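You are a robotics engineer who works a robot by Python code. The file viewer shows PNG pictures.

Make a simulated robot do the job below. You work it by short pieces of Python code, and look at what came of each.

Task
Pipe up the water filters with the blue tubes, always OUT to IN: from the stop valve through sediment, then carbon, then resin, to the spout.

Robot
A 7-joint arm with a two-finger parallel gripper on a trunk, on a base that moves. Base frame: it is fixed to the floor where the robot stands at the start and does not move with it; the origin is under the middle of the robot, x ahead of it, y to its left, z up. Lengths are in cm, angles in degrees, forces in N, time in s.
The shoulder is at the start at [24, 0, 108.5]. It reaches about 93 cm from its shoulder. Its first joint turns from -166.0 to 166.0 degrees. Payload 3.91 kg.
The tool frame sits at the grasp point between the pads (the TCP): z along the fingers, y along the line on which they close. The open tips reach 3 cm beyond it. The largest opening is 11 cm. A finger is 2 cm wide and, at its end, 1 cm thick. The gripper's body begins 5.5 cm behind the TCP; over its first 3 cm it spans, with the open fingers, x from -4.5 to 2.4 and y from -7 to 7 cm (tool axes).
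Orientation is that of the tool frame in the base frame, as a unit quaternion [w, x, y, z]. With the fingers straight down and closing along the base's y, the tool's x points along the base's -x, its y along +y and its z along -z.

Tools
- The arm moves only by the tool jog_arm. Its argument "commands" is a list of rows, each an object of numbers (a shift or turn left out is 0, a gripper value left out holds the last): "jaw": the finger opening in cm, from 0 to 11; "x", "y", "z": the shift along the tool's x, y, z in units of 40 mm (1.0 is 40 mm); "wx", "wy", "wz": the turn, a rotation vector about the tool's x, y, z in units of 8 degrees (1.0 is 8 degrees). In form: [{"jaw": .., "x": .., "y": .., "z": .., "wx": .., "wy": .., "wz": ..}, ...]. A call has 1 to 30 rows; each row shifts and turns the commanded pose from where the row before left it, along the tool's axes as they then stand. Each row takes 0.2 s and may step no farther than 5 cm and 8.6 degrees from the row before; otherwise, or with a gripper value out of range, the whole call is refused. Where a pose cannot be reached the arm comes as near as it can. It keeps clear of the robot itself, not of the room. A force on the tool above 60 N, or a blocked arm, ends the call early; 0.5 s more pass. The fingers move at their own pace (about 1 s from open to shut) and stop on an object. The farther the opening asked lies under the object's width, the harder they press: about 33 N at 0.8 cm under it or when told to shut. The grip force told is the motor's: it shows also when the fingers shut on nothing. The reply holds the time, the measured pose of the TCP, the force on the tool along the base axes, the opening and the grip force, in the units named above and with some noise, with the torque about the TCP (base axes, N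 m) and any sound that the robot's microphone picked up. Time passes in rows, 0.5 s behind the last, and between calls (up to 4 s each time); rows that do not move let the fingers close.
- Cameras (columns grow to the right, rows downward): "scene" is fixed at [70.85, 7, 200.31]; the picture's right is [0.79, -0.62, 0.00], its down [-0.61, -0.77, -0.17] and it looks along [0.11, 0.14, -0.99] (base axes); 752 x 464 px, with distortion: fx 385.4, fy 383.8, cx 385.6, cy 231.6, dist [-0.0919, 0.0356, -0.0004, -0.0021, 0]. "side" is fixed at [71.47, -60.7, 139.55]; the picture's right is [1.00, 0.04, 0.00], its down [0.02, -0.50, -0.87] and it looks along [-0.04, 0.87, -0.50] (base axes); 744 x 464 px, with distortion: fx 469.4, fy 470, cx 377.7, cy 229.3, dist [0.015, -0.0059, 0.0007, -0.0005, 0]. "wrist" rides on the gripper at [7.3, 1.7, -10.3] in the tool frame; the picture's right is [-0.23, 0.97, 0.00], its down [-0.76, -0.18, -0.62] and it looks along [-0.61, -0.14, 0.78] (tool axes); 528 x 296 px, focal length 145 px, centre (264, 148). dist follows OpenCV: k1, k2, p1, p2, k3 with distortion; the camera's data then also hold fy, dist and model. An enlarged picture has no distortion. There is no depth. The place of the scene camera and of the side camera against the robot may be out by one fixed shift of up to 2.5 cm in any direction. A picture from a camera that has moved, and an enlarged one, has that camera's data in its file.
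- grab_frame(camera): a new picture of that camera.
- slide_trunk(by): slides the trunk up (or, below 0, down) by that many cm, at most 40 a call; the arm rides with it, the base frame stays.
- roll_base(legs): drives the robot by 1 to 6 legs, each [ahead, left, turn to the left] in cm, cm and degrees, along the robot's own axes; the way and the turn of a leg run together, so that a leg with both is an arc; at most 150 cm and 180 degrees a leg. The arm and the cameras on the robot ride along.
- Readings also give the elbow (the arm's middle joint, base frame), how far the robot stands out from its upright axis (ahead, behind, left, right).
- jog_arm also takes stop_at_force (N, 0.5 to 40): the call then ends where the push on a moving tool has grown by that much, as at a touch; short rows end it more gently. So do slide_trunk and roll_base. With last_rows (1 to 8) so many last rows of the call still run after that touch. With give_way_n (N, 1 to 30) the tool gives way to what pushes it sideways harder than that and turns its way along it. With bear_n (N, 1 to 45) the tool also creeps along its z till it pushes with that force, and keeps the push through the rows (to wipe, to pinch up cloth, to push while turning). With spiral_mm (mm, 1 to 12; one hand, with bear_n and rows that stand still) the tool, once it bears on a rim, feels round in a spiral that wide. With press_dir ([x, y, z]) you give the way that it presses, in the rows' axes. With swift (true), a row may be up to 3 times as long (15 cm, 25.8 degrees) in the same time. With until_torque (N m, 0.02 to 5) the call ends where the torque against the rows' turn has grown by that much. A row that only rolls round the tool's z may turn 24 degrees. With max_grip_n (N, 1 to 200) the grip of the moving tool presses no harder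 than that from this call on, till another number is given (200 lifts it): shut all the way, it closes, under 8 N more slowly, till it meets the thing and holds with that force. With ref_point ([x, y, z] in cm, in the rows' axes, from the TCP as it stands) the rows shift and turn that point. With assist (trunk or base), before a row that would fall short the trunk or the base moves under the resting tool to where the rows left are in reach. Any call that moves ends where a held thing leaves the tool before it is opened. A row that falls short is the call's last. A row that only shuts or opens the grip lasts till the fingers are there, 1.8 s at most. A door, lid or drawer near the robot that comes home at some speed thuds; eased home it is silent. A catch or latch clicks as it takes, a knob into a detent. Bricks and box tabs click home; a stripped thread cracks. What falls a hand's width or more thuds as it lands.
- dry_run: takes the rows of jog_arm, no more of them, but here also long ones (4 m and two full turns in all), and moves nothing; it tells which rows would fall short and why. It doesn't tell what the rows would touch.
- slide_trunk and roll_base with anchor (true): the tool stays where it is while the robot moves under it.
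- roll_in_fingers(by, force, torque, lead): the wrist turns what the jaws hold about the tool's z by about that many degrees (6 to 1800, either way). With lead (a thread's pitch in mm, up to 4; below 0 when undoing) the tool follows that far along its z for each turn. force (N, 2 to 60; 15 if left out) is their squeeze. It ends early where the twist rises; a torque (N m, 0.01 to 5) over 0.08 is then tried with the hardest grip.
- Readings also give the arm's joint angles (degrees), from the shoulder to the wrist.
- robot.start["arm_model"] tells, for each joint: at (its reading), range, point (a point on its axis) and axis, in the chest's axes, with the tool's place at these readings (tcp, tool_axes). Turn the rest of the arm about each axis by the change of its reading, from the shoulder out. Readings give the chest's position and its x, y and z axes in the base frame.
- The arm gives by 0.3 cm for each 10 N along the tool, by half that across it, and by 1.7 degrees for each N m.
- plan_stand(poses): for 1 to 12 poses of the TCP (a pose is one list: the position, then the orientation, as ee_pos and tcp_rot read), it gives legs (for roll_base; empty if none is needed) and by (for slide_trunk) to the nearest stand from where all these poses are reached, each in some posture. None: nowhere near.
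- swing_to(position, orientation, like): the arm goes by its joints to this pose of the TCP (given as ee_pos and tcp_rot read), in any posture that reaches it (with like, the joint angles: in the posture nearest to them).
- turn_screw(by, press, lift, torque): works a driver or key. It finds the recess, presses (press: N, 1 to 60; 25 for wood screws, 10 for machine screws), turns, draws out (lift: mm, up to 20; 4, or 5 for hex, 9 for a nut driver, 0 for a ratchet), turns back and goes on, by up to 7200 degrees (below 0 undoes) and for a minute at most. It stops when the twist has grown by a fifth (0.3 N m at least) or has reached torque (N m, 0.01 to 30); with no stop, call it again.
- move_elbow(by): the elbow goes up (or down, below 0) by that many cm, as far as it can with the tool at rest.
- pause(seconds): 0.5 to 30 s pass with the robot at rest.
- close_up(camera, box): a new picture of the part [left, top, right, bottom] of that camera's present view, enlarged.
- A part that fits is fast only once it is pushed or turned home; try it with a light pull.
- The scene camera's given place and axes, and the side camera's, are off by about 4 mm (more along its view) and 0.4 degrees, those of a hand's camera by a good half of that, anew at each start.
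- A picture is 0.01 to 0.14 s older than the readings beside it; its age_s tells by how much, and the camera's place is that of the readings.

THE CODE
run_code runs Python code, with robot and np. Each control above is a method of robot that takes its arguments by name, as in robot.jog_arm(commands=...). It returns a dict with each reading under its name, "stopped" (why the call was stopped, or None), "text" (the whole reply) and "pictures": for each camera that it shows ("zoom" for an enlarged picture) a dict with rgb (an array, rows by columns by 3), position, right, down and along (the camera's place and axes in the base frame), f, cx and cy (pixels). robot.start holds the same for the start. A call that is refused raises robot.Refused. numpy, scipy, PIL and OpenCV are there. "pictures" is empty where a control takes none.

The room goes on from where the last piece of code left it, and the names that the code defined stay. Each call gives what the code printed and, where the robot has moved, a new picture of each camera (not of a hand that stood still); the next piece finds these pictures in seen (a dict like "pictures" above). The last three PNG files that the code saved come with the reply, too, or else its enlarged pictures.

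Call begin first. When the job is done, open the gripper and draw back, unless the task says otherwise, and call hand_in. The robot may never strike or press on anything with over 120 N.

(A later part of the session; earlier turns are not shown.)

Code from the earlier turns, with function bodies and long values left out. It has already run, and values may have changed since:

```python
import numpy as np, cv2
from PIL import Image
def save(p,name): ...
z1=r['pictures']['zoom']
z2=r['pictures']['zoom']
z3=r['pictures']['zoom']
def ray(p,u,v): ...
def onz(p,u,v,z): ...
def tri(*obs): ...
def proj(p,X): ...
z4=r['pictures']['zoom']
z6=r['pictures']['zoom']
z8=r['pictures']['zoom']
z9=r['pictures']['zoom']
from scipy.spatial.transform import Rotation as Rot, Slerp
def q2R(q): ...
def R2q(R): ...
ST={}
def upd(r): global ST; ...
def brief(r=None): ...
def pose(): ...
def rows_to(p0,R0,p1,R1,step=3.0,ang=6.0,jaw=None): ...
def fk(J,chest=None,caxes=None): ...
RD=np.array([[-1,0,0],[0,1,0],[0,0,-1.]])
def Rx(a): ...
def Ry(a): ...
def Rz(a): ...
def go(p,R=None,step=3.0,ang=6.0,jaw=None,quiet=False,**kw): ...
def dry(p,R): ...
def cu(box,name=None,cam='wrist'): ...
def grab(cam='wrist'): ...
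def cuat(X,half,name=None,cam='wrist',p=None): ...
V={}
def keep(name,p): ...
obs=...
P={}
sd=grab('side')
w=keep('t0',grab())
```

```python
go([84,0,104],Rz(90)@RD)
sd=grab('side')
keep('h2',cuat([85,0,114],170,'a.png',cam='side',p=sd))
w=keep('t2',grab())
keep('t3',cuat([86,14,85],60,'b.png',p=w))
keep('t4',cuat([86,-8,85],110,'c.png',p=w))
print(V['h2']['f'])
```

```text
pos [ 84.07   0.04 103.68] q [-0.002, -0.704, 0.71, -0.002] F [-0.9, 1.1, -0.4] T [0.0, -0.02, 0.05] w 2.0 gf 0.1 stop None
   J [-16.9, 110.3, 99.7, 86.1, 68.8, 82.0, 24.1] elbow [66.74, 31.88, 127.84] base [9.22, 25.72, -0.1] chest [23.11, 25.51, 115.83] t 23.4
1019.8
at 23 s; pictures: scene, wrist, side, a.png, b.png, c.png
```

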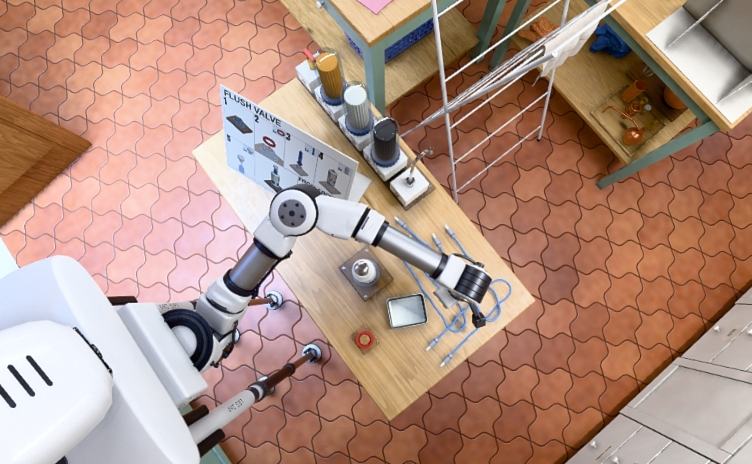

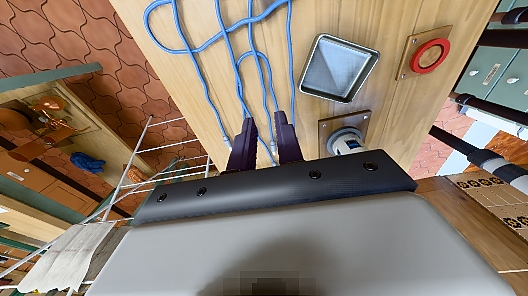

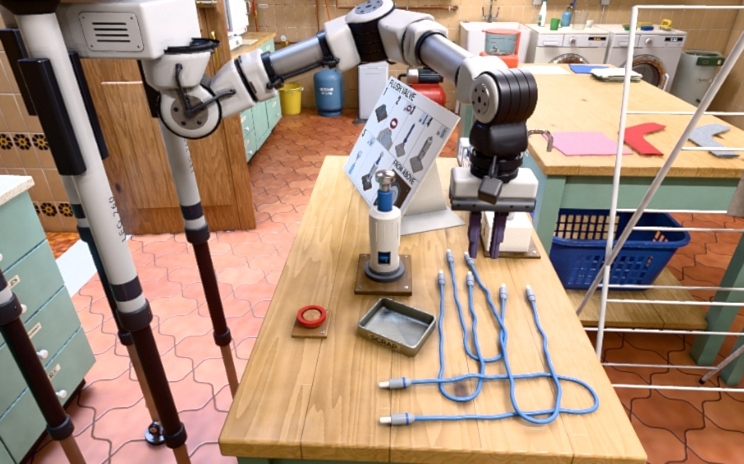

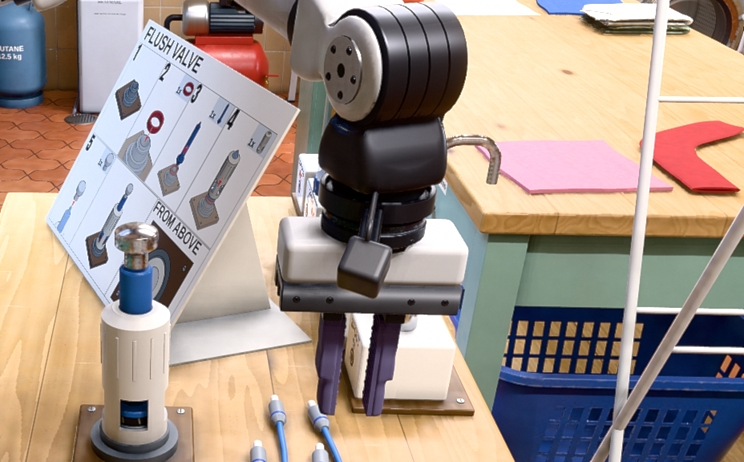

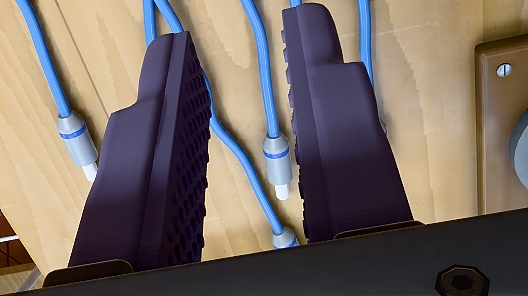

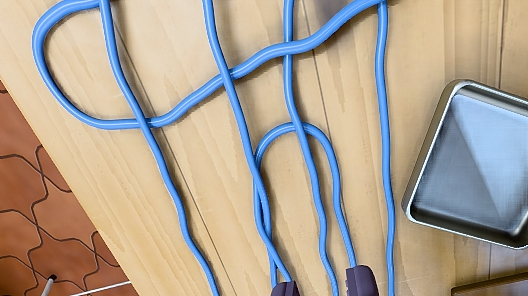

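```python
from scipy.optimize import least_squares, minimize
# plug blue-band centres seen from the hand
print('A2 band',tri((V['t1'],325,120),(V['t3'],277,154)))
print('C2 band',tri((V['t1'],235,291),(V['t3'],72,133)))
print('C1 band',tri((V['t1'],467,105),(V['w1'],21,79)))
print('C1 tip',tri((V['w1'],78,52),(V['x1'],100,-2)))
pts={ # name: (3D or None, scene obs, side obs, wrist obs)
 'cardTR':([(z1,349,323)],[(z3,275,91)],[(V['w1'],271,86),(V['x1'],437,204)]),
 'foot':([(z1,380,366)],[(z6,286,335)],[(V['x1'],354,33),(V['y0'],158.5,37.5)]),
 'plateNL':([(z1,460,437)],[(z6,354,448)],[(V['w1'],96,124),(V['x1'],96,66)]),
 'A2':([(z2,286,116)],[(z4,328,112)],[(V['t1'],325,120),(V['t3'],277,154)]),
 'C2':([(z2,377,89)],[(z4,463,146)],[(V['t3'],72,133)]),
 'C1':([(z2,254,63)],[(z4,328,67)],[(V['t1'],467,105),(V['w1'],21,79)]),
 'B2':([(z2,342,113)],[(z4,402,141)],[(V['t1'],246,227)]),
 'B1':([(z2,225,78)],[(z4,285,61)],[(V['t1'],512,15)]),
 'A1':([(z2,249,143)],[(z4,265,109)],[(V['t1'],346,8)]),
 'D1':([(z2,334,354)],[(z4,183,336)],[(V['t0'],215.5,46)]),
 'D2':([(z2,370,395)],[(z4,189,415)],[(V['t0'],186.5,56.5)]),
 'cardTL':([(z9,202,39)],[(z8,326,38)],[]),
 'screw':([(z2,222,196)],[(z4,187,126)],[(V['t3'],504,70)]),
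}
def corr(p,c):
    q=dict(p);R=Rot.from_rotvec(np.radians(c[3:6])).as_matrix()
    q['position']=np.array(p['position'])+c[:3]
    for k in('right','down','along'): q[k]=R@np.array(p[k])
    return q
names=list(pts)
def res(x):
    cs=x[:6].copy();cd=x[6:12].copy();out=[]
    for i,n in enumerate(names):
        X=x[12+3*i:15+3*i];a,b,c=pts[n]
        for lst,cc in((a,cs),(b,cd),(c,np.zeros(6))):
            for p,u,v in lst:
                q=corr(p,cc);d=np.linalg.norm(X-q['position'])
                out+=list((proj(q,X)-[u,v])/q['f']*d/0.15)
    out+=list((cs[:3]-cd[:3])/0.6)+list(cs[3:]/0.4)+list(cd[3:]/0.4)
    return np.array(out)
x0=np.concatenate([np.zeros(12)]+[tri(*(pts[n][0]+pts[n][1]))[0] for n in names])
s=least_squares(res,x0);CS=s.x[:6];CD=s.x[6:12];print(CS,CD,np.abs(s.fun).max())
for i,n in enumerate(names): P[n]=s.x[12+3*i:15+3*i];print(n,P[n])
sc=lambda p:corr(p,CS); sdc=lambda p:corr(p,CD)
zb=np.mean([P[k][2] for k in('A1','A2','B1','B2','C1','C2','D1','D2')]);print('plug axis z',zb)
def plen(l):
    X=np.array([onz(sc(z2),u,v,zb-0.4) for u,v in l]);return np.linalg.norm(np.diff(X,axis=0),axis=1).sum()
print('A',plen([(255,150),(300,220),(350,290),(375,326),(395,328),(409,312),(398,268),(345,200),(291,124)]))
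print('B',plen([(231,85),(280,148),(340,215),(358,243),(378,251),(398,236),(390,195),(347,120)]))
print('C',plen([(262,70),(325,123),(385,185),(412,238),(460,298),(478,302),(496,282),(483,228),(440,180),(382,95)]))
print('D',plen([(341,346),(378,310),(430,255),(470,208),(495,200),(522,218),(515,245),(460,298),(377,387)]))
for nm,(a,b,c,d) in {'D1':((129,341),(150,340),(183,336),(198,335)),'D2':((130,418),(154,418),(189,415),(205,414))}.items():
    print(nm,[onz(sdc(z4),*q,zb) for q in (a,b,c,d)])
print('dia',np.linalg.norm(onz(sdc(z4),170,402,zb)-onz(sdc(z4),170,432,zb))*0.8)
print('housing top',tri((sc(z1),412,243),(sdc(z3),392,92)), 'valve top',tri((sc(z2),150,170),(sdc(z3),92,226)),'spout top',tri((sc(z1),505,297),(sdc(z3),462,123)))
o,d=ray(sdc(z8),434,250);t=np.array([-0.362,0.932,0]);a=np.array([83.39,46.81,84.3]);print('fin',o+d*((a-o)@t)/(d@t))
print('card BR',onz(sc(z9),506,409,zb-0.5),'BL',onz(sc(z9),224,246,zb-0.5))
```

```text
A2 band (array([85.45, 15.51, 84.05]), [0.17, 0.17])
C2 band (array([96.9 , 11.73, 83.07]), [0.0, 0.0])
C1 band (array([86.25, 22.44, 85.1 ]), [0.16, 0.16])
C1 tip (array([85.94, 25.94, 84.77]), [0.05, 0.05])
[-1.19  1.12 -0.92  0.08  0.53  0.39] [-0.9   0.98 -0.96  0.24 -0.04  0.12] 2.1794037581594043
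cardTR [ 83.68  38.03 110.42]
foot [87.39 39.52 84.21]
plateNL [89.79 25.38 84.33]
A2 [85.19 14.99 85.07]
C2 [95.93 10.66 85.11]
C1 [86.2  22.46 85.09]
B2 [90.79 11.2  85.18]
B1 [82.08 23.22 85.18]
A1 [79.73 15.12 85.36]
D1 [ 72.41 -10.35  84.68]
D2 [ 72.72 -16.47  84.5 ]
cardTL [ 68.44  77.1  110.81]
screw [72.99 11.97 85.4 ]
plug axis z 85.02127932170661
A 55.98827980612505
B 44.94206004218327
C 67.46258238620712
D 55.968012199215515
D1 [array([ 68.81, -11.25,  85.02]), array([ 70.2 , -11.11,  85.02]), array([ 72.39, -10.67,  85.02]), array([ 73.39, -10.54,  85.02])]
D2 [array([ 69.11, -17.28,  85.02]), array([ 70.58, -17.21,  85.02]), array([ 72.72, -16.9 ,  85.02]), array([ 73.7 , -16.78,  85.02])]
dia 1.7409359884078364
housing top (array([ 94.39,  41.34, 109.52]), [0.01, 0.01]) valve top (array([ 68.53,  17.66, 106.15]), [0.01, 0.01]) spout top (array([ 97.91,  30.41, 110.27]), [0.23, 0.23])
fin [79.77 45.4  97.32]
card BR [70.14 32.93 84.52] BL [54.36 71.9  84.52]
at 23 s; pictures: none, as the robot has not moved
```

```python
ZT=84.1
PORT={'spIN':[90.05,30.3,87.9],'cOUT':[90.0,39.15,87.9],'cIN':[89.98,44.3,87.9],'sOUT':[89.92,51.54,87.9],'sIN':[89.89,56.68,87.9],'rOUT':[89.83,63.92,87.9],'rIN':[89.8,69.03,87.9],'vOUT':[89.75,77.86,87.9]}
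PORT={k:np.array(v) for k,v in PORT.items()}
tC=np.array([-0.362,0.932,0]);bC=np.array([0.932,0.362,0]);BR=np.array([70.1,32.9,84.4]);TR=np.array([83.7,38.0,110.5])
uC=(TR-BR);uC-=tC*(uC@tC);LC=np.linalg.norm(uC);uC/=LC;nC=np.cross(tC,uC)
def sbox(Q,h):
    d=np.abs(Q)-h;return np.linalg.norm(np.maximum(d,0),axis=-1)+np.minimum(d.max(-1),0)
def abox(X,lo,hi):
    lo=np.array(lo,float);hi=np.array(hi,float);return sbox(X-(lo+hi)/2,(hi-lo)/2)
def scyl(X,c,r,z0,z1):
    d=np.stack([np.linalg.norm(X[:,:2]-c,axis=1)-r,np.abs(X[:,2]-(z0+z1)/2)-(z1-z0)/2],-1)
    return np.linalg.norm(np.maximum(d,0),axis=-1)+np.minimum(d.max(-1),0)
def scap(X,a,b,r):
    a=np.array(a,float);b=np.array(b,float);t=np.clip((X-a)@(b-a)/((b-a)@(b-a)),0,1);return np.linalg.norm(X-a-t[:,None]*(b-a),axis=1)-r
def stri2(Q,V3):
    dm=np.full(len(Q),1e9);ins=np.ones(len(Q),bool)
    for i in range(3):
        a=V3[i];b=V3[(i+1)%3];e=b-a;t=np.clip((Q-a)@e/(e@e),0,1);dm=np.minimum(dm,np.linalg.norm(Q-a-t[:,None]*e,axis=1))
        ins&=(e[0]*(Q[:,1]-a[1])-e[1]*(Q[:,0]-a[0]))>=0
    return np.where(ins,0,dm)
FT=np.array([[0,0],[17.5,0],[11.5,20.6]])
CARDOFF=[np.zeros(3)]
def env(X,plugs=()):
    D={};Y=X-BR-CARDOFF[0]
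    D['card']=sbox(np.stack([Y@tC-21,Y@uC-LC/2,Y@nC],-1),np.array([21.1,LC/2,0.3]))
    q=np.stack([Y@bC,Y[:,2]],-1);d2=stri2(q,FT)
    D['fin1']=np.hypot(d2,Y@tC-8.2)-0.25;D['fin2']=np.hypot(d2,Y@tC-33.3)-0.25
    D['table']=abox(X,[48.3,-20.6,ZT-4],[103.6,83,ZT+0.2])
    D['blocks']=abox(X,[89.9,26.5,80],[99.5,81.6,91.4])
    D['housing']=np.min([np.minimum(scyl(X,np.array(c),4.0,91,111),scyl(X,np.array(c),4.55,91,93.6)) for c in([94.6,41.7],[94.55,54.1],[94.45,66.5])],axis=0)
    D['spout']=np.minimum(scap(X,[94.7,30.3,91],[94.7,30.3,109],1.0),scap(X,[95,30.3,110],[101,30.3,110],1.2))
    D['valve']=scyl(X,np.array([94.4,77.9]),4.0,91,100)
    D['flush']=np.minimum(scyl(X,np.array([68.5,17.3]),3.2,84,100),scyl(X,np.array([68.5,17.3]),2,84,107.5))
    if plugs: D['plugs']=np.min([scap(X,PORT[k],PORT[k]-[5,0,0],0.9) for k in plugs],axis=0)
    return D
def boxpts(lo,hi,s=1.2):
    g=[np.linspace(a,b,max(2,int(np.ceil((b-a)/s))+1)) for a,b in zip(lo,hi)]
    G=np.array(np.meshgrid(*g)).reshape(3,-1).T
    m=np.any(np.isclose(G,lo)|np.isclose(G,hi),axis=1);return G[m]
def ring(r,z,n=20): a=np.arange(n)*2*np.pi/n;return np.stack([r*np.cos(a),r*np.sin(a),np.full(n,z)],-1)
def mkhand(w=2.6):
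    H=[]
    for s_ in(-1,1):
        a=boxpts([-1,w/2,-0.5],[1,w/2+1,3.0],1.0);b=boxpts([-1.3,w/2,-5.5],[1.3,w/2+1.6,0.3],1.3)
        H+=[('tip',a*[1,s_,1],0),('finger',b*[1,s_,1],0)]
    H+=[('body',boxpts([-2.5,-6,-10.3],[2.5,6,-5.5],1.6),0),('box',boxpts([-4.6,-2,-10],[-2.4,2,-6],1.4),0)]
    H+=[('ft',np.vstack([ring(3.7,z) for z in(-10.5,-12,-13.5)]+[ring(4.2,z) for z in(-14.5,-16,-17.5)]),0)]
    H+=[('wrist',np.array([[0,0,-20.5]]),5.2),('cam',np.array([[8.3,1.9,-11.3]]),2.3),('cam',np.array([[4,.9,-13],[5.5,1.3,-12.6],[6.5,1.5,-13.5]]),1.0)]
    return np.vstack([h[1] for h in H]),np.concatenate([np.full(len(h[1]),h[2]) for h in H]),np.concatenate([[h[0]]*len(h[1]) for h in H])
HP,HR,HN=mkhand()
nt=HN!='tip'
def handclr(p,R,plugs=(),tips=False):
    m=np.ones(len(HP),bool) if tips else nt
    X=p+HP[m]@R.T;D=env(X,plugs);best=(1e9,)
    for k,d in D.items():
        d=d-HR[m];i=d.argmin()
        if d[i]<best[0]: best=(round(float(d[i]),2),k,str(HN[m][i]))
    return best
def Rins(th,ph): return Rx(-ph)@Ry(-th)@RD   # th: wrist leans to -x ; ph: wrist leans to +y
print(Rins(20,30)[:,2])
GD=2.6;GG=1.7
for k in PORT:
    print(k)
    for th in(10,15,20,25,30):
        line=[]
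        for ph in(-55,-45,-30,-15,0,15,30,45,55):
            R=Rins(th,ph);c=min(handclr(PORT[k]-[GG+b,0,0]-GD*R[:,2],R) for b in(0,2.0))
            line.append('%4.1f %s/%s'%(c[0],c[1][:4],c[2][:3]))
        print('  ',th,' | '.join(line))
```

```text
[ 0.34 -0.47 -0.81]
spIN
   10  0.7 bloc/fin |  0.7 bloc/fin |  0.7 bloc/fin |  0.7 bloc/fin |  0.7 bloc/fin | -3.5 card/wri | -4.0 card/wri | -1.1 fin1/wri | -0.8 hous/box
   15  0.9 bloc/fin |  0.9 bloc/fin |  0.9 bloc/fin |  0.9 bloc/fin |  0.9 bloc/fin | -3.6 card/wri | -5.5 card/wri | -3.1 fin1/wri | -1.9 fin1/wri
   20  1.1 bloc/fin |  1.1 bloc/fin |  1.1 bloc/fin |  1.1 bloc/fin |  1.0 card/cam | -2.8 card/wri | -5.3 card/wri | -4.7 fin1/wri | -2.5 fin1/wri
   25  0.7 flus/wri |  0.6 flus/wri |  1.3 flus/wri |  1.3 bloc/fin |  0.8 card/cam | -1.8 card/wri | -4.4 card/wri | -5.3 fin1/wri | -3.1 card/wri
   30 -1.2 flus/wri | -1.4 flus/wri | -0.2 flus/wri |  1.6 bloc/fin |  0.5 card/bod | -1.2 card/cam | -3.2 card/wri | -5.3 fin1/wri | -4.6 card/wri
cOUT
   10  0.1 bloc/box |  0.5 bloc/bod | -1.3 card/cam | -2.5 card/cam | -4.6 card/wri | -4.1 card/wri | -1.3 card/wri |  0.2 hous/box |  0.1 bloc/box
   15  0.3 bloc/box |  0.4 card/cam | -1.7 card/cam | -2.4 card/cam | -4.9 card/wri | -5.5 card/wri | -2.8 card/wri | -0.1 fin1/bod |  0.0 fin1/bod
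   20  0.5 bloc/box | -0.5 card/cam | -1.6 card/cam | -2.2 card/cam | -3.6 card/wri | -5.2 card/wri | -4.2 card/wri | -1.1 card/wri | -0.2 fin1/bod
   25 -0.4 card/cam | -1.2 card/cam | -1.6 card/cam | -2.1 card/cam | -2.5 card/wri | -4.5 card/wri | -5.5 card/wri | -2.5 card/wri | -0.4 card/wri
   30 -1.4 card/cam | -1.5 card/cam | -1.7 card/cam | -2.2 card/cam | -2.2 card/cam | -3.4 card/wri | -5.1 card/wri | -3.8 card/wri | -1.8 card/wri
cIN
   10 -2.1 card/cam | -1.9 card/cam | -2.0 card/cam | -4.8 card/wri | -4.5 card/wri | -2.3 card/wri |  0.2 hous/box | -0.6 hous/box | -1.1 hous/box
   15 -1.8 card/cam | -2.0 card/cam | -1.8 card/cam | -5.0 card/wri | -4.9 card/wri | -3.9 card/wri | -1.1 card/wri | -0.2 hous/box | -0.4 hous/box
   20 -2.0 card/cam | -2.1 card/cam | -2.0 card/cam | -3.8 card/wri | -5.2 card/wri | -5.3 card/wri | -2.6 card/wri |  0.5 card/wri |  0.4 hous/box
   25 -2.1 card/cam | -2.2 card/cam | -2.0 card/cam | -2.7 card/wri | -4.1 card/wri | -4.9 card/wri | -3.9 card/wri | -0.9 card/wri |  0.3 fin1/bod
   30 -2.1 card/cam | -2.1 card/cam | -1.9 card/cam | -2.2 card/cam | -3.1 card/wri | -5.0 card/wri | -5.1 card/wri | -2.2 card/wri | -0.2 fin1/bod
sOUT
   10 -1.4 fin1/cam | -3.1 card/wri | -4.6 card/wri | -4.0 card/wri | -1.9 card/wri | -0.7 hous/box | -0.7 hous/box |  0.2 hous/box |  0.1 bloc/box
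   15 -2.5 fin1/cam | -4.3 card/wri | -5.0 card/wri | -5.3 card/wri | -3.8 card/wri | -1.6 card/wri |  0.1 hous/box |  0.9 hous/box |  0.3 bloc/box
   20 -3.1 card/wri | -4.7 card/wri | -5.4 card/wri | -5.0 card/wri | -5.2 card/wri | -3.0 card/wri | -0.3 card/wri |  1.2 bloc/fin |  0.5 bloc/box
   25 -3.7 card/wri | -4.6 card/wri | -4.4 card/wri | -5.0 card/wri | -4.7 card/wri | -4.2 card/wri | -1.6 card/wri |  1.4 card/wri |  0.6 fin2/wri
   30 -4.3 card/wri | -3.7 card/wri | -3.5 card/wri | -4.0 card/wri | -5.3 card/wri | -5.3 card/wri | -2.8 card/wri |  0.0 card/wri | -1.1 fin2/wri
sIN
   10 -2.1 card/wri | -2.8 card/wri | -3.0 card/wri | -2.2 card/wri | -0.6 hous/box |  0.5 hous/box |  0.2 hous/box | -0.6 hous/box | -1.1 hous/box
   15 -3.5 card/wri | -4.1 card/wri | -4.4 card/wri | -3.8 card/wri | -1.9 card/wri |  0.2 card/wri |  1.1 bloc/fin | -0.2 hous/box | -0.4 hous/box
   20 -4.7 card/wri | -5.3 card/wri | -5.4 card/wri | -5.0 card/wri | -3.6 card/wri | -1.4 card/wri |  1.3 bloc/fin |  0.6 hous/box |  0.4 hous/box
   25 -5.2 card/wri | -4.8 card/wri | -5.0 card/wri | -4.9 card/wri | -4.7 card/wri | -2.6 card/wri | -0.0 card/wri |  1.4 hous/box |  1.2 hous/box
   30 -5.1 card/wri | -5.3 card/wri | -5.1 card/wri | -5.4 card/wri | -5.3 card/wri | -3.7 card/wri | -1.2 card/wri | -0.1 fin2/wri |  0.5 fin2/wri
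rOUT
   10 -2.4 fin1/wri | -0.6 fin1/wri | -0.8 card/wri |  0.3 card/wri | -0.7 hous/box | -0.7 hous/box | -0.7 hous/box |  0.2 hous/box |  0.1 bloc/box
   15 -4.3 fin1/wri | -1.9 card/wri | -2.1 card/wri | -1.4 card/wri |  0.1 hous/box |  0.1 hous/box |  0.1 hous/box |  0.9 hous/box |  0.3 bloc/box
   20 -4.2 fin1/wri | -3.1 card/wri | -3.3 card/wri | -2.7 card/wri | -1.1 card/wri |  0.1 fin2/cam |  0.2 fin2/cam |  1.0 fin2/cam |  0.6 bloc/box
   25 -3.7 fin1/wri | -4.2 card/wri | -4.4 card/wri | -3.8 card/wri | -2.5 card/wri | -0.8 fin2/cam | -1.1 fin2/cam | -0.2 fin2/cam |  0.4 fin2/cam
   30 -4.5 card/wri | -5.1 card/wri | -5.3 card/wri | -4.8 card/wri | -3.5 card/wri | -1.5 card/wri | -2.3 fin2/cam | -1.1 fin2/cam | -0.6 fin2/cam
rIN
   10  0.1 bloc/box |  0.2 hous/box | -0.7 hous/box | -0.7 hous/box | -0.6 hous/box |  0.5 hous/box | -0.1 valv/box | -0.6 valv/box | -0.6 valv/box
   15  0.2 fin1/wri | -0.3 card/wri | -0.5 card/wri |  0.2 hous/box |  0.2 hous/box |  1.1 hous/box |  0.7 valv/box |  0.1 valv/box |  0.1 valv/box
   20 -0.8 card/wri | -1.5 card/wri | -1.8 card/wri | -1.1 card/wri |  0.7 card/wri |  1.4 bloc/fin |  1.4 bloc/fin |  1.0 valv/box |  0.6 bloc/box
   25 -2.0 card/wri | -2.6 card/wri | -2.8 card/wri | -2.2 card/wri | -0.8 card/wri |  1.3 card/wri |  1.6 bloc/fin |  1.6 bloc/fin |  1.3 bloc/box
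   30 -2.9 card/wri | -3.5 card/wri | -3.7 card/wri | -3.2 card/wri | -1.9 card/wri |  0.1 card/wri |  1.8 bloc/fin |  1.8 bloc/fin |  1.8 bloc/fin
vOUT
   10 -0.6 hous/box |  0.1 hous/box |  0.4 valv/box | -0.7 valv/box | -0.6 valv/box | -0.7 valv/box |  0.4 valv/box |  1.0 bloc/fin |  1.0 bloc/fin
   15  0.2 hous/box |  0.7 hous/box |  1.1 valv/box |  0.2 valv/box |  0.2 valv/box |  0.2 valv/box |  1.1 valv/box |  1.2 bloc/fin |  1.2 bloc/fin
   20 -0.1 fin2/cam |  1.2 fin2/cam |  1.0 card/wri |  1.0 valv/box |  1.0 valv/box |  1.0 valv/box |  1.4 bloc/fin |  1.4 bloc/fin |  1.4 bloc/fin
   25 -0.1 fin2/cam |  0.2 card/wri | -0.1 card/wri |  0.6 card/wri |  1.6 bloc/fin |  1.6 bloc/fin |  1.6 bloc/fin |  1.6 bloc/fin |  1.6 bloc/fin
   30 -0.2 card/wri | -0.8 card/wri | -1.0 card/wri | -0.4 card/wri |  0.9 card/wri |  1.9 bloc/fin |  1.9 bloc/fin |  1.9 bloc/fin |  1.9 bloc/fin
at 23 s; pictures: none, as the robot has not moved
```

```python
RF=RD@Rz(180)
def Rins(th,ph,flip=False): return Rx(-ph)@Ry(-th)@(RF if flip else RD)
HN2=HN
nt=(HN!='tip')&(HN!='finger')
phs=(-65,-55,-45,-30,-15,0,15,30,45,55,65)
print(phs)
for k in PORT:
    print(k)
    for th in(15,20,25,30,35):
        line=[]
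        for ph in phs:
            R=Rins(th,ph,True);c=min(handclr(PORT[k]-[GG+b,0,0]-GD*R[:,2],R) for b in(0,2.0))
            line.append('%4.1f %s/%s'%(c[0],c[1][:4],c[2][:3]) if c[0]>0 else '-')
        print('  ',th,' | '.join(line))
```

```text
(-65, -55, -45, -30, -15, 0, 15, 30, 45, 55, 65)
spIN
   15  1.2 tabl/bod |  2.8 tabl/bod |  3.5 bloc/bod |  3.8 bloc/bod |  2.9 spou/cam | - | - | - | - | - | -
   20  1.0 tabl/bod |  2.6 tabl/bod |  2.5 flus/wri |  3.0 flus/wri |  3.0 card/bod |  0.5 spou/cam | - | - | - | - | -
   25  0.8 tabl/bod |  0.7 flus/wri |  0.6 flus/wri |  1.3 flus/wri |  2.5 card/bod |  0.8 card/bod | - | - | - | - | -
   30 - | - | - | - |  2.0 card/bod |  0.5 card/bod | - | - | - | - | -
   35 - | - | - | - |  1.6 card/bod |  0.2 card/bod | - | - | - | - | -
cOUT
   15  0.3 bloc/cam |  1.3 bloc/bod |  0.7 spou/cam | - | - | - | - | - | - | - | -
   20  0.7 bloc/cam |  2.0 bloc/cam |  1.1 card/bod |  0.1 spou/cam | - | - | - | - | - | - | -
   25  0.1 flus/wri |  0.9 flus/wri |  0.2 card/bod |  0.0 card/box | - | - | - | - | - | - | -
   30 - | - | - | - | - | - | - | - | - | - | -
   35 - | - | - | - | - | - | - | - | - | - | -
cIN
   15 - | - | - | - | - | - | - | - | - | - | -
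   20 - |  0.1 spou/cam | - | - | - | - | - | - | - | - | -
   25 - |  0.6 card/ft | - | - | - | - | - | - | - | - | -
   30 - |  0.2 card/ft | - | - | - | - | - | - | - | - |  0.6 tabl/bod
   35  0.1 card/ft | - | - | - | - | - | - | - | - | - |  0.3 card/wri
sOUT
   15 - | - | - | - | - | - | - | - | - | - | -
   20 - | - | - | - | - | - | - | - | - | - | -
   25 - | - | - | - | - | - | - | - |  0.4 hous/cam | - | -
   30 - | - | - | - | - | - | - | - |  0.0 card/wri | - | -
   35 - | - | - | - | - | - | - | - | - | - | -
sIN
   15 - | - | - | - | - | - | - | - | - | - | -
   20 - | - | - | - | - | - | - | - | - | - | -
   25 - | - | - | - | - | - | - | - | - | - | -
   30 - | - | - | - | - | - | - | - | - |  0.2 hous/cam |  0.6 tabl/bod
   35 - | - | - | - | - | - | - | - | - | - | -
rOUT
   15 - | - | - | - | - | - | - | - | - | - | -
   20 - | - | - | - | - | - | - | - | - | - | -
   25 - | - | - | - | - | - | - | - | - | - | -
   30 - | - | - | - | - | - | - |  0.9 hous/cam |  0.9 valv/cam | - | -
   35 - | - | - | - | - | - | - | - |  2.2 valv/cam |  1.4 valv/cam |  0.4 tabl/bod
rIN
   15 - | - | - | - | - | - | - |  0.0 valv/cam | - | - | -
   20 - | - | - | - | - | - | - |  0.3 valv/cam | - | - | -
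   25 - | - | - | - | - | - |  0.5 hous/cam |  0.8 valv/cam | - | - |  0.5 valv/cam
   30 - | - | - | - | - | - |  0.1 card/wri |  1.5 valv/cam | - |  0.6 valv/cam |  0.6 tabl/bod
   35 - | - | - | - | - | - | - |  1.5 card/wri |  1.3 valv/cam |  1.7 tabl/bod |  0.4 tabl/bod
vOUT
   15 - | - | - | - | - |  1.2 valv/cam |  1.1 valv/cam |  1.1 valv/cam |  2.3 valv/bod |  3.0 valv/bod |  3.9 valv/bod
   20 - | - | - | - |  0.1 hous/cam |  1.5 valv/cam |  1.4 valv/cam |  1.8 valv/cam |  3.0 valv/bod |  3.6 valv/bod |  3.7 tabl/bod
   25 - | - | - | - |  0.6 card/wri |  1.9 valv/cam |  1.8 valv/cam |  2.5 valv/cam |  3.7 valv/bod |  4.1 tabl/bod |  3.2 tabl/bod
   30 - | - | - | - | - |  0.9 card/wri |  2.5 valv/cam |  3.3 valv/cam |  4.4 valv/bod |  3.6 tabl/bod |  2.7 tabl/bod
   35 - | - | - | - | - |  0.0 card/wri |  2.6 card/wri |  4.2 valv/cam |  4.1 tabl/bod |  3.1 tabl/bod |  2.1 tabl/bod
at 23 s; pictures: none, as the robot has not moved
```

```python
TM=(np.array([83.7,38.03,110.35])+np.array([68.45,77.1,110.45]))/2
RC=np.column_stack([-tC/np.linalg.norm(tC),np.cross(-uC,-tC/np.linalg.norm(tC)),-uC]);RC=Rot.from_matrix(RC).as_matrix()
print(TM,RC,nC)
go([80,5,121],Rz(90)@RD,jaw=4.0,quiet=True)
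go([76,45,122],Rz(105)@RD)
dry(TM+7*uC,RC);dry(TM-1*uC,RC)
```

```text
[ 76.08  57.56 110.4 ] [[ 0.36 -0.81 -0.45]
 [-0.93 -0.32 -0.18]
 [-0.    0.49 -0.87]] [ 0.81  0.32 -0.49]
pos [ 75.66  44.71 122.29] q [-0.001, 0.795, -0.607, 0.0] F [0.4, 0.6, -0.7] T [0.0, 0.0, 0.0] w 3.96 gf 0.2 stop None
   J [-76.2, 109.9, 67.1, 94.8, 67.0, 109.6, 47.8] elbow [44.47, 56.73, 129.38] base [9.22, 25.72, -0.1] chest [23.05, 25.5, 115.9] t 28.6
every row is in reach
every row is in reach
at 29 s; pictures: scene, wrist, side
```

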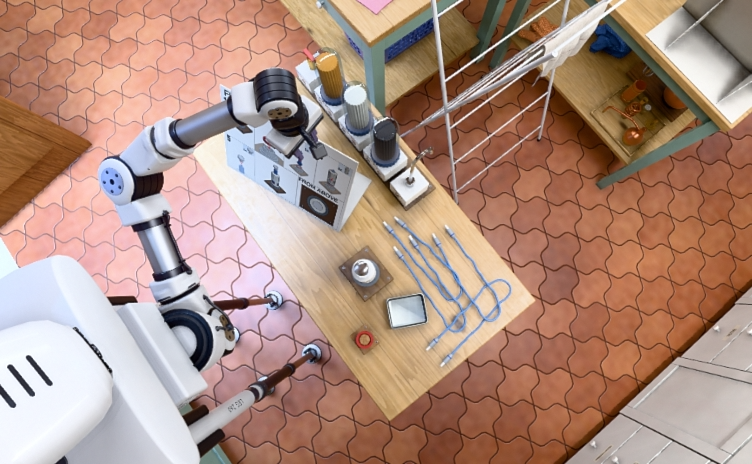

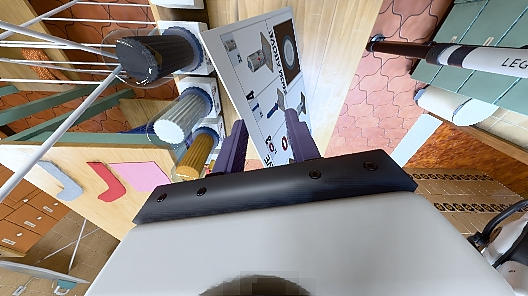

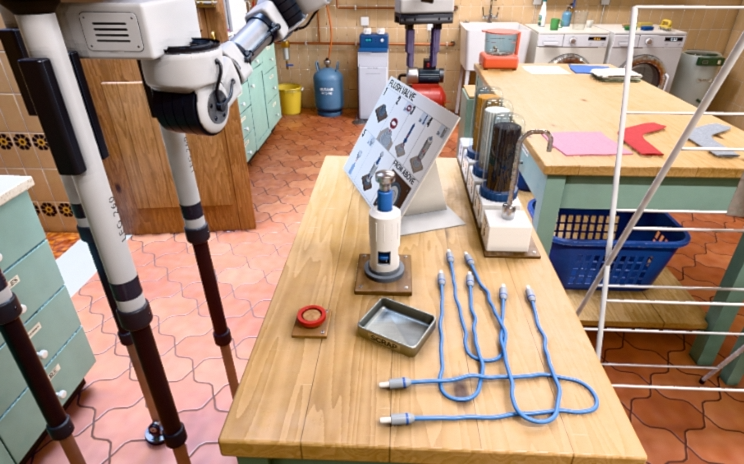

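```python
keep('c0',seen['wrist'])
go(TM+7*uC,RC)
w=keep('c1',grab())
keep('c2',cuat(TM,90,'a.png',p=w))
print(proj(V['c2'],TM),proj(V['c2'],TM-5*tC),proj(V['c2'],TM+5*tC),proj(V['c2'],TM-10*uC))
cuat(TM,60,'b.png',cam='side')
```

```text
pos [ 79.39  58.85 116.44] q [0.205, 0.798, -0.549, -0.139] F [0.4, -0.7, 0.7] T [0.0, -0.02, 0.0] w 3.96 gf 0.0 stop None
   J [-48.5, 123.7, 140.8, 45.0, 31.9, 115.1, 90.6] elbow [55.72, 47.31, 133.29] base [9.22, 25.73, -0.1] chest [23.06, 25.44, 115.86] t 30.7
[264.03 147.87] [232.59  17.68] [286.49 240.85] [263.15  79.78]
at 31 s; pictures: scene, wrist, side, a.png, b.png
```

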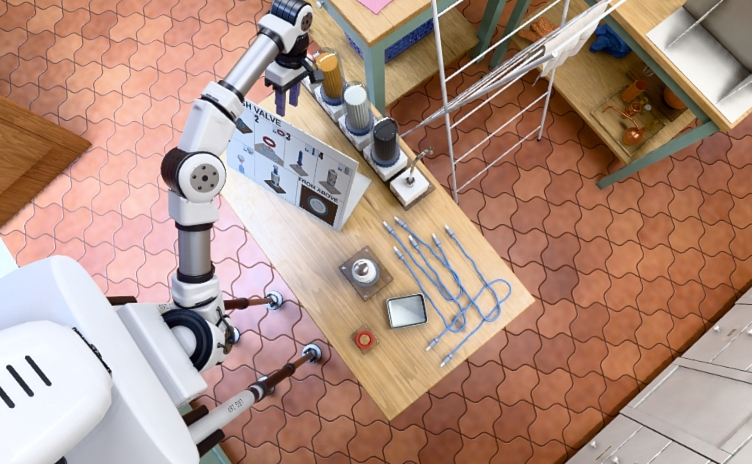

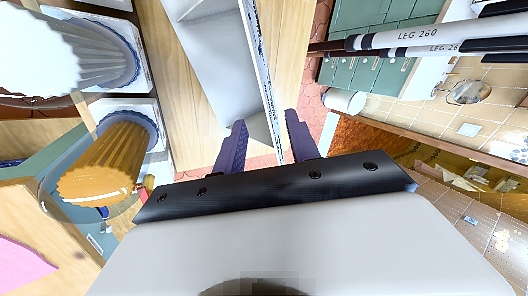

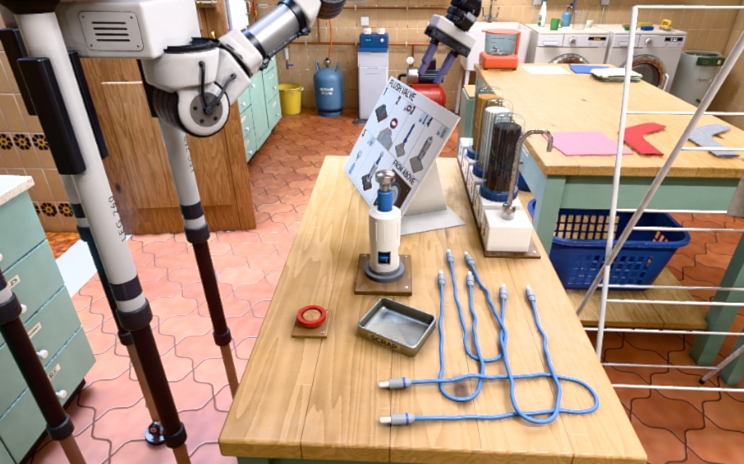

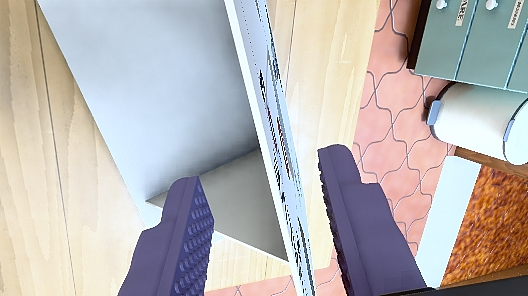

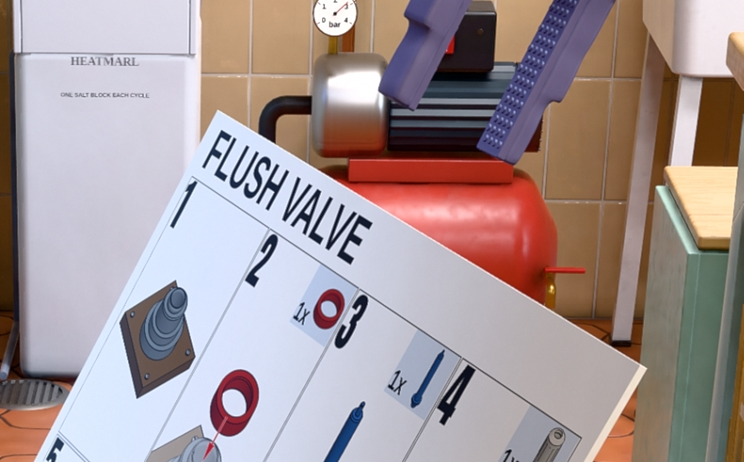

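```python
for k in(20,30): print(proj(V['c2'],TM-k*uC-8*tC),proj(V['c2'],TM-k*uC+10*tC))
r=go(TM-0.5*uC,RC,step=1.5,stop_at_force=5)
f0=np.array(upd(robot.pause(seconds=1.0))['ft_force']);print('f0',f0)
r=upd(robot.jog_arm(commands=[{'jaw':1.2}]));brief()
r=upd(robot.jog_arm(commands=[{'jaw':0.0}],max_grip_n=20));brief()
r=upd(robot.pause(seconds=1.0));brief()
```

```text
[236.21 -82.89] [286.73 157.86]
[241.51 -81.81] [282.52 119.13]
pos [ 75.88  57.58 109.92] q [0.209, 0.801, -0.543, -0.144] F [0.4, -0.7, 1.4] T [-0.02, 0.0, 0.02] w 3.96 gf 0.1 stop None
   J [-63.8, 118.4, 117.5, 65.2, 45.8, 109.0, 76.6] elbow [50.2, 53.07, 131.5] base [9.22, 25.72, -0.1] chest [23.08, 25.46, 115.98] t 34.1
f0 [1.1 1.  0.4]
pos [ 75.9   57.56 109.91] q [0.21, 0.8, -0.543, -0.144] F [-0.3, 0.8, 0.0] T [0.0, -0.01, 0.01] w 1.2 gf 0.1 stop None
   J [-63.8, 118.4, 117.6, 65.1, 45.8, 109.0, 76.6] elbow [50.36, 53.03, 131.86] base [9.22, 25.73, -0.1] chest [23.1, 25.44, 115.96] t 35.8
pos [ 75.89  57.56 109.9 ] q [0.212, 0.798, -0.546, -0.144] F [1.0, 0.7, 3.4] T [-0.25, 0.17, -0.04] w 0.29 gf 19.8 stop None
   J [-63.6, 118.2, 117.6, 64.8, 45.8, 109.4, 77.1] elbow [50.43, 52.96, 131.35] base [9.22, 25.73, -0.1] chest [23.09, 25.45, 115.96] t 37.6
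pos [ 75.89  57.56 109.9 ] q [0.212, 0.798, -0.546, -0.144] F [1.1, 1.8, 2.7] T [-0.28, 0.22, -0.04] w 0.29 gf 19.9 stop None
   J [-63.6, 118.2, 117.6, 64.8, 45.8, 109.4, 77.1] elbow [50.43, 52.96, 131.35] base [9.22, 25.73, -0.1] chest [23.09, 25.45, 115.96] t 38.6
at 39 s; pictures: scene, wrist, side
```

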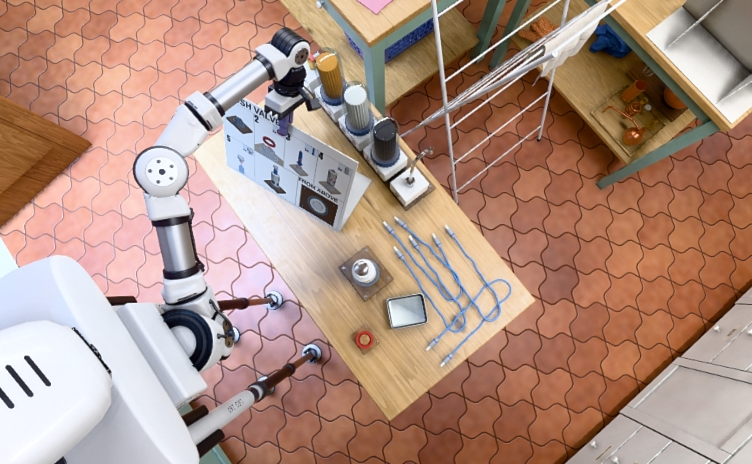

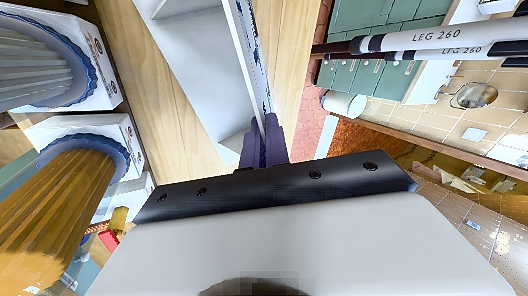

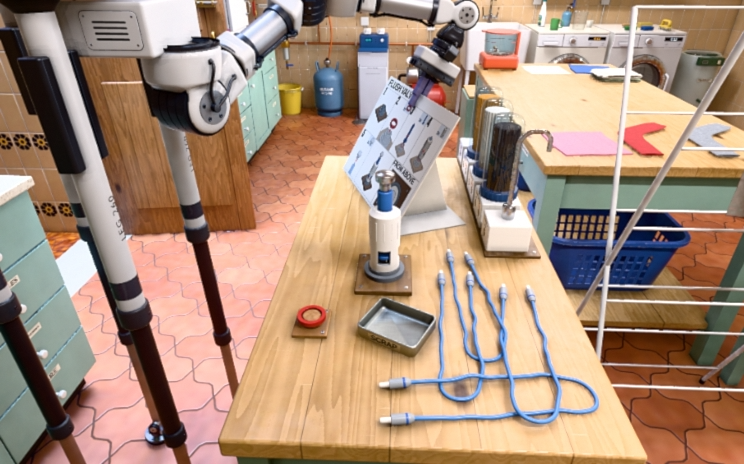

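```python
def shift(d,n=1,**kw):
    p0,R0=pose();v=R0.T@np.array(d,float)/4/n
    return upd(robot.jog_arm(commands=[dict(x=float(v[0]),y=float(v[1]),z=float(v[2]))]*n,**kw))
def force(t=0.6):
    return np.array(upd(robot.pause(seconds=t))['ft_force'])
cardpose0=pose()
ca=cu([380,190,480,252],'a.png',cam='side')
for i in range(7):
    r=shift([0,0,0.15]);f=force();print(i,ST['ee_pos'],f,ST['wrist_torque'],ST['grip_width'])
    if np.linalg.norm(f)>11: break
cb=cu([380,190,480,252],'b.png',cam='side')
```

```text
0 [75.93, 57.55, 109.89] [ 0.2  0.  -2.3] [-0.18, 0.01, -0.12] 0.29
1 [75.88, 57.47, 110.21] [-0.4  0.  -1. ] [-0.11, -0.05, -0.06] 0.29
2 [75.75, 57.71, 110.2] [-0.3  0.8 -2.9] [0.02, -0.15, 0.0] 0.29
3 [75.78, 57.74, 110.43] [-0.1  0.7 -3.2] [0.04, -0.13, -0.02] 0.29
4 [75.87, 57.64, 110.51] [-0.3 -0.8 -2.1] [0.08, -0.14, 0.01] 0.29
5 [75.87, 57.61, 110.57] [ 0.   0.4 -2.8] [0.07, -0.15, 0.01] 0.29
6 [75.77, 57.64, 110.84] [-0.7  0.3 -3.4] [0.04, -0.11, -0.02] 0.29
at 46 s; pictures: scene, wrist, side, a.png, b.png
```

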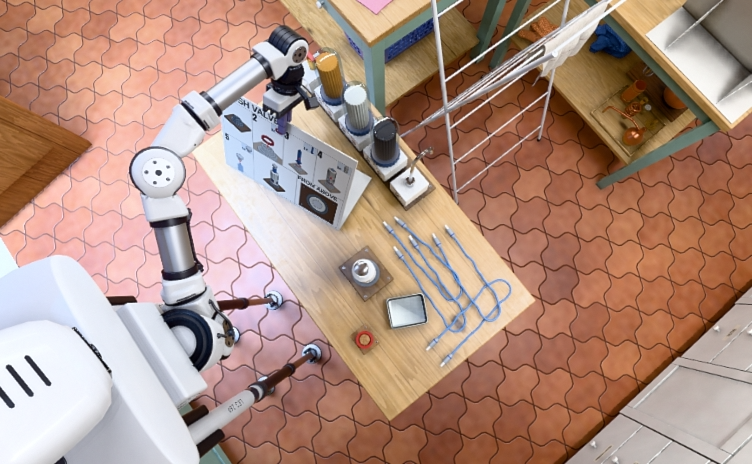

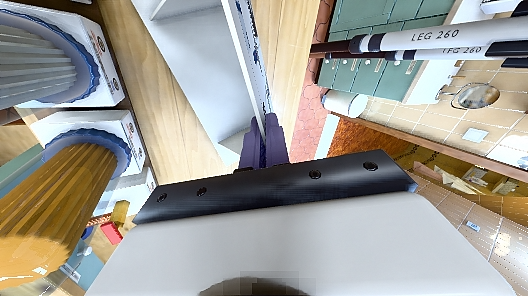

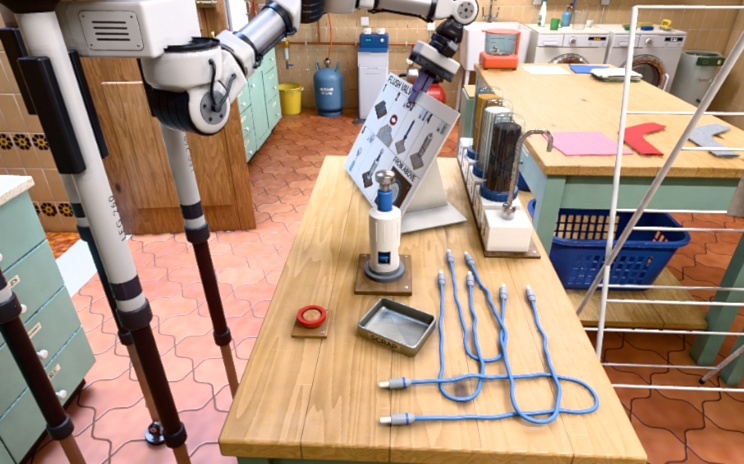

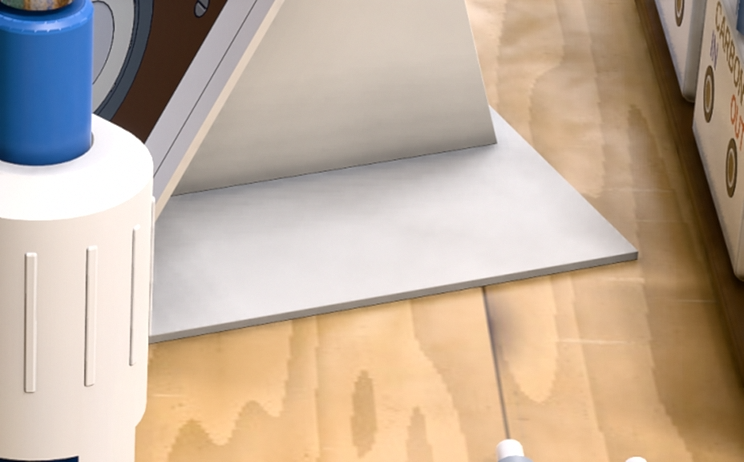

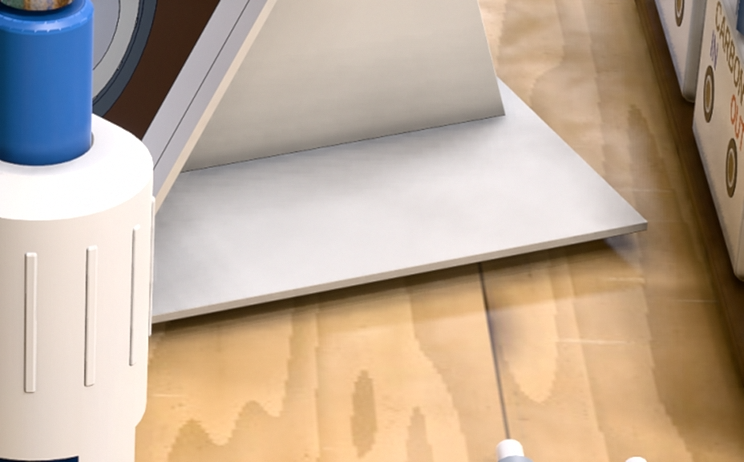

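```python
r=upd(robot.jog_arm(commands=[{'jaw':0.0}],max_grip_n=200));brief()
pc0,Rc0=cardpose0
angC=np.degrees(np.arctan2(0.362,0.932));print(angC)
pc1=np.array([63.2,59.0,pc0[2]]);Rc1=Rz(-angC)@Rc0
shift([0,0,1.0],2)
dry(pc1+[0,0,1.9],Rc1)
r=go(pc1+[0,0,1.9],Rc1,step=0.8,ang=1.5,stop_at_force=6)
```

```text
pos [ 75.78  57.65 110.85] q [0.205, 0.799, -0.546, -0.143] F [-0.7, -0.5, -2.9] T [0.07, -0.13, -0.03] w 0.28 gf 32.8 stop None
   J [-64.3, 119.3, 116.9, 65.5, 45.8, 109.2, 76.9] elbow [50.51, 52.87, 132.34] base [9.22, 25.73, -0.1] chest [23.12, 25.45, 115.96] t 47.1
21.226768261670774
would fall short: row 1, 3 (row 1: the arm would meet the robot's body; short by 0.7 cm and 1.0 degrees; another posture of the arm reaches the last pose; with assist the robot looks for a place from which the rows are in reach)
pos [ 67.57  58.61 111.75] q [0.194, 0.726, -0.638, -0.166] F [-0.6, -1.0, -2.7] T [0.0, -0.19, 0.0] w 0.28 gf 32.7 stop None
   J [-81.5, 114.8, 97.2, 84.5, 59.7, 115.1, 80.8] elbow [41.58, 57.67, 130.52] base [9.22, 25.73, -0.1] chest [23.12, 25.45, 115.96] t 52.8
at 53 s; pictures: scene, wrist, side
```

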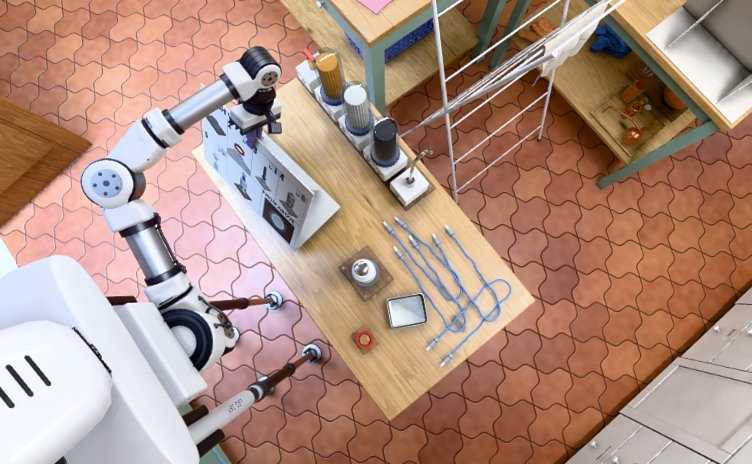

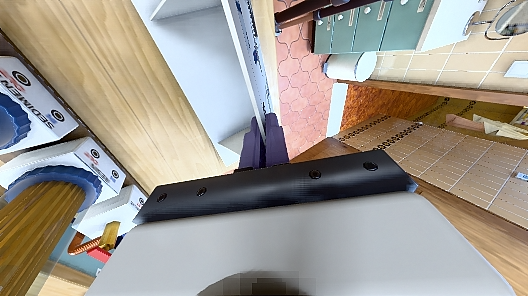

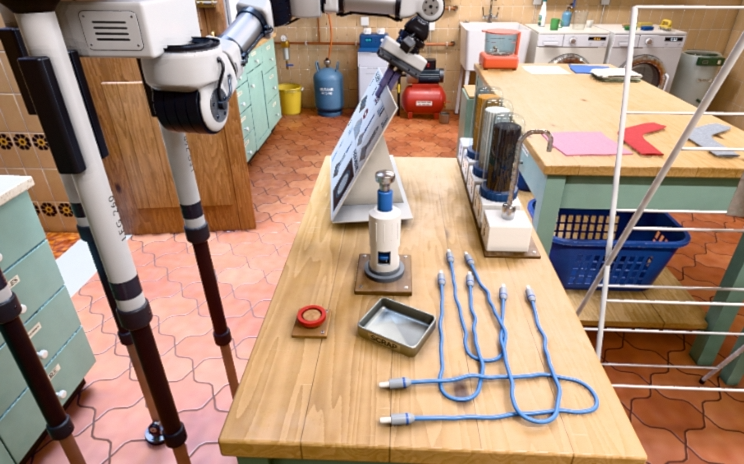

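```python
print(r['text'][-300:])
r=upd(robot.roll_base(legs=[[-7,0,0]],anchor=True));brief()
dry(pc1+[0,0,1.9],Rc1);
```

```text
joints allow a turn about the tool's z of: [90.0, 0.0]
trunk travel left (down, up): [-67.5, 0.7]
robot x, y, heading: [9.22, 25.73, -0.1]
stands out: [73.3, 34.0, 41.2, 34.0]
chest position: [23.12, 25.45, 115.96]
chest axes: [[1.0, -0.0057, -0.0002], [0.0057, 1.0, -0.0001], [0.0002, 0.0001, 1.0]]
pos [ 67.6   58.59 111.79] q [0.192, 0.728, -0.636, -0.169] F [0.4, -0.2, -2.5] T [0.01, -0.17, 0.02] w 0.28 gf 32.5 stop None
   J [-67.8, 115.0, 105.2, 68.6, 59.1, 115.6, 85.2] elbow [41.97, 54.62, 130.45] base [2.31, 25.67, -0.6] chest [16.16, 25.54, 116.02] t 55.0
every row is in reach
at 55 s; pictures: scene, wrist, side
```

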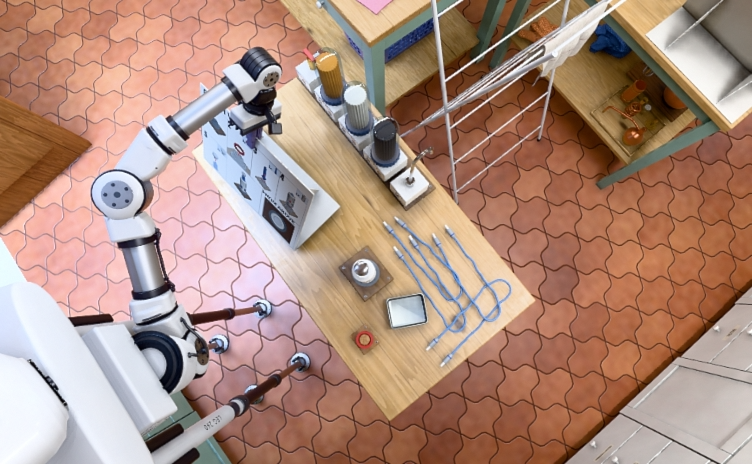

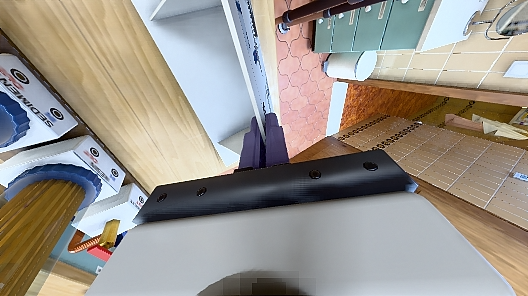

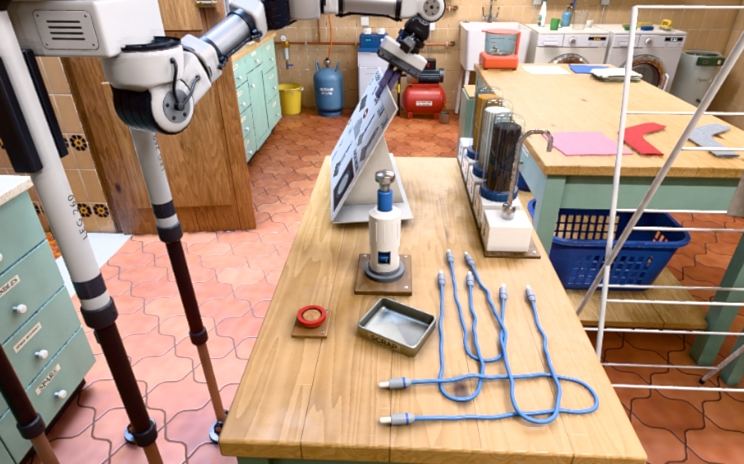

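```python
def go(p,R=None,step=3.0,ang=6.0,jaw=None,quiet=False,**kw):
    p0,R0=pose()
    if R is None: R=R0
    rows=rows_to(p0,R0,p,R,step,ang,jaw)
    while rows:
        r=upd(robot.jog_arm(commands=rows[:30],**kw)); rows=rows[30:]
        if r['stopped'] or 'joints allow' in r['text']: break
    p1,R1=pose();e=np.linalg.norm(p1-p);ea=np.degrees(Rot.from_matrix(R1.T@R).magnitude())
    r['ok']=(not r['stopped']) and e<0.8 and ea<2
    if not r['ok']: print('!! off by %.2f cm %.1f deg'%(e,ea),r['stopped'],[l for l in r['text'].split('\n') if 'short' in l or 'allow' in l])
    if not quiet or not r['ok']: brief(r)
    return r
r=go(pc1+[0,0,1.9],Rc1,step=0.8,ang=1.5,stop_at_force=6)
if r['ok']:
    go(pc1+[0,0,0.6],Rc1,step=0.4,stop_at_force=4)
    for i in range(7):
        f=force();print(ST['ee_pos'],f,ST['wrist_torque'])
        if f[2]>-0.3: break
        shift([0,0,-0.15])
cu([290,140,450,240],'a.png',cam='side')
```

```text
pos [ 63.32  58.95 111.73] q [-0.18, -0.683, 0.684, 0.182] F [-0.5, 0.5, -2.5] T [0.02, -0.18, -0.01] w 0.28 gf 32.7 stop None
   J [-76.1, 116.4, 101.3, 80.4, 61.7, 114.0, 89.6] elbow [37.15, 56.22, 131.34] base [2.29, 25.66, -0.6] chest [16.05, 25.57, 116.18] t 57.5
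pos [ 63.17  58.99 110.63] q [0.184, 0.685, -0.682, -0.177] F [0.0, -0.7, -2.5] T [-0.01, -0.14, 0.02] w 0.28 gf 32.6 stop None
   J [-76.5, 115.4, 101.7, 81.1, 62.0, 113.0, 88.9] elbow [37.27, 56.51, 130.75] base [2.29, 25.66, -0.6] chest [16.04, 25.57, 116.18] t 58.9
[63.18, 58.97, 110.62] [ 0.3  0.  -1.9] [-0.01, -0.14, -0.02]
[63.02, 59.0, 110.26] [-0.7  0.6 -2. ] [-0.01, -0.17, 0.02]
[63.12, 59.19, 110.36] [ 0.3  0.8 -1.8] [0.03, -0.15, 0.01]
[63.13, 59.0, 110.21] [-0.2  0.  -3.2] [0.02, -0.16, 0.01]
[63.12, 59.01, 109.94] [-0.4 -0.7 -1.6] [0.15, -0.07, -0.04]
[63.21, 58.85, 109.94] [1.6 0.4 1.3] [0.16, 0.05, -0.02]
at 65 s; pictures: scene, wrist, side, a.png
```

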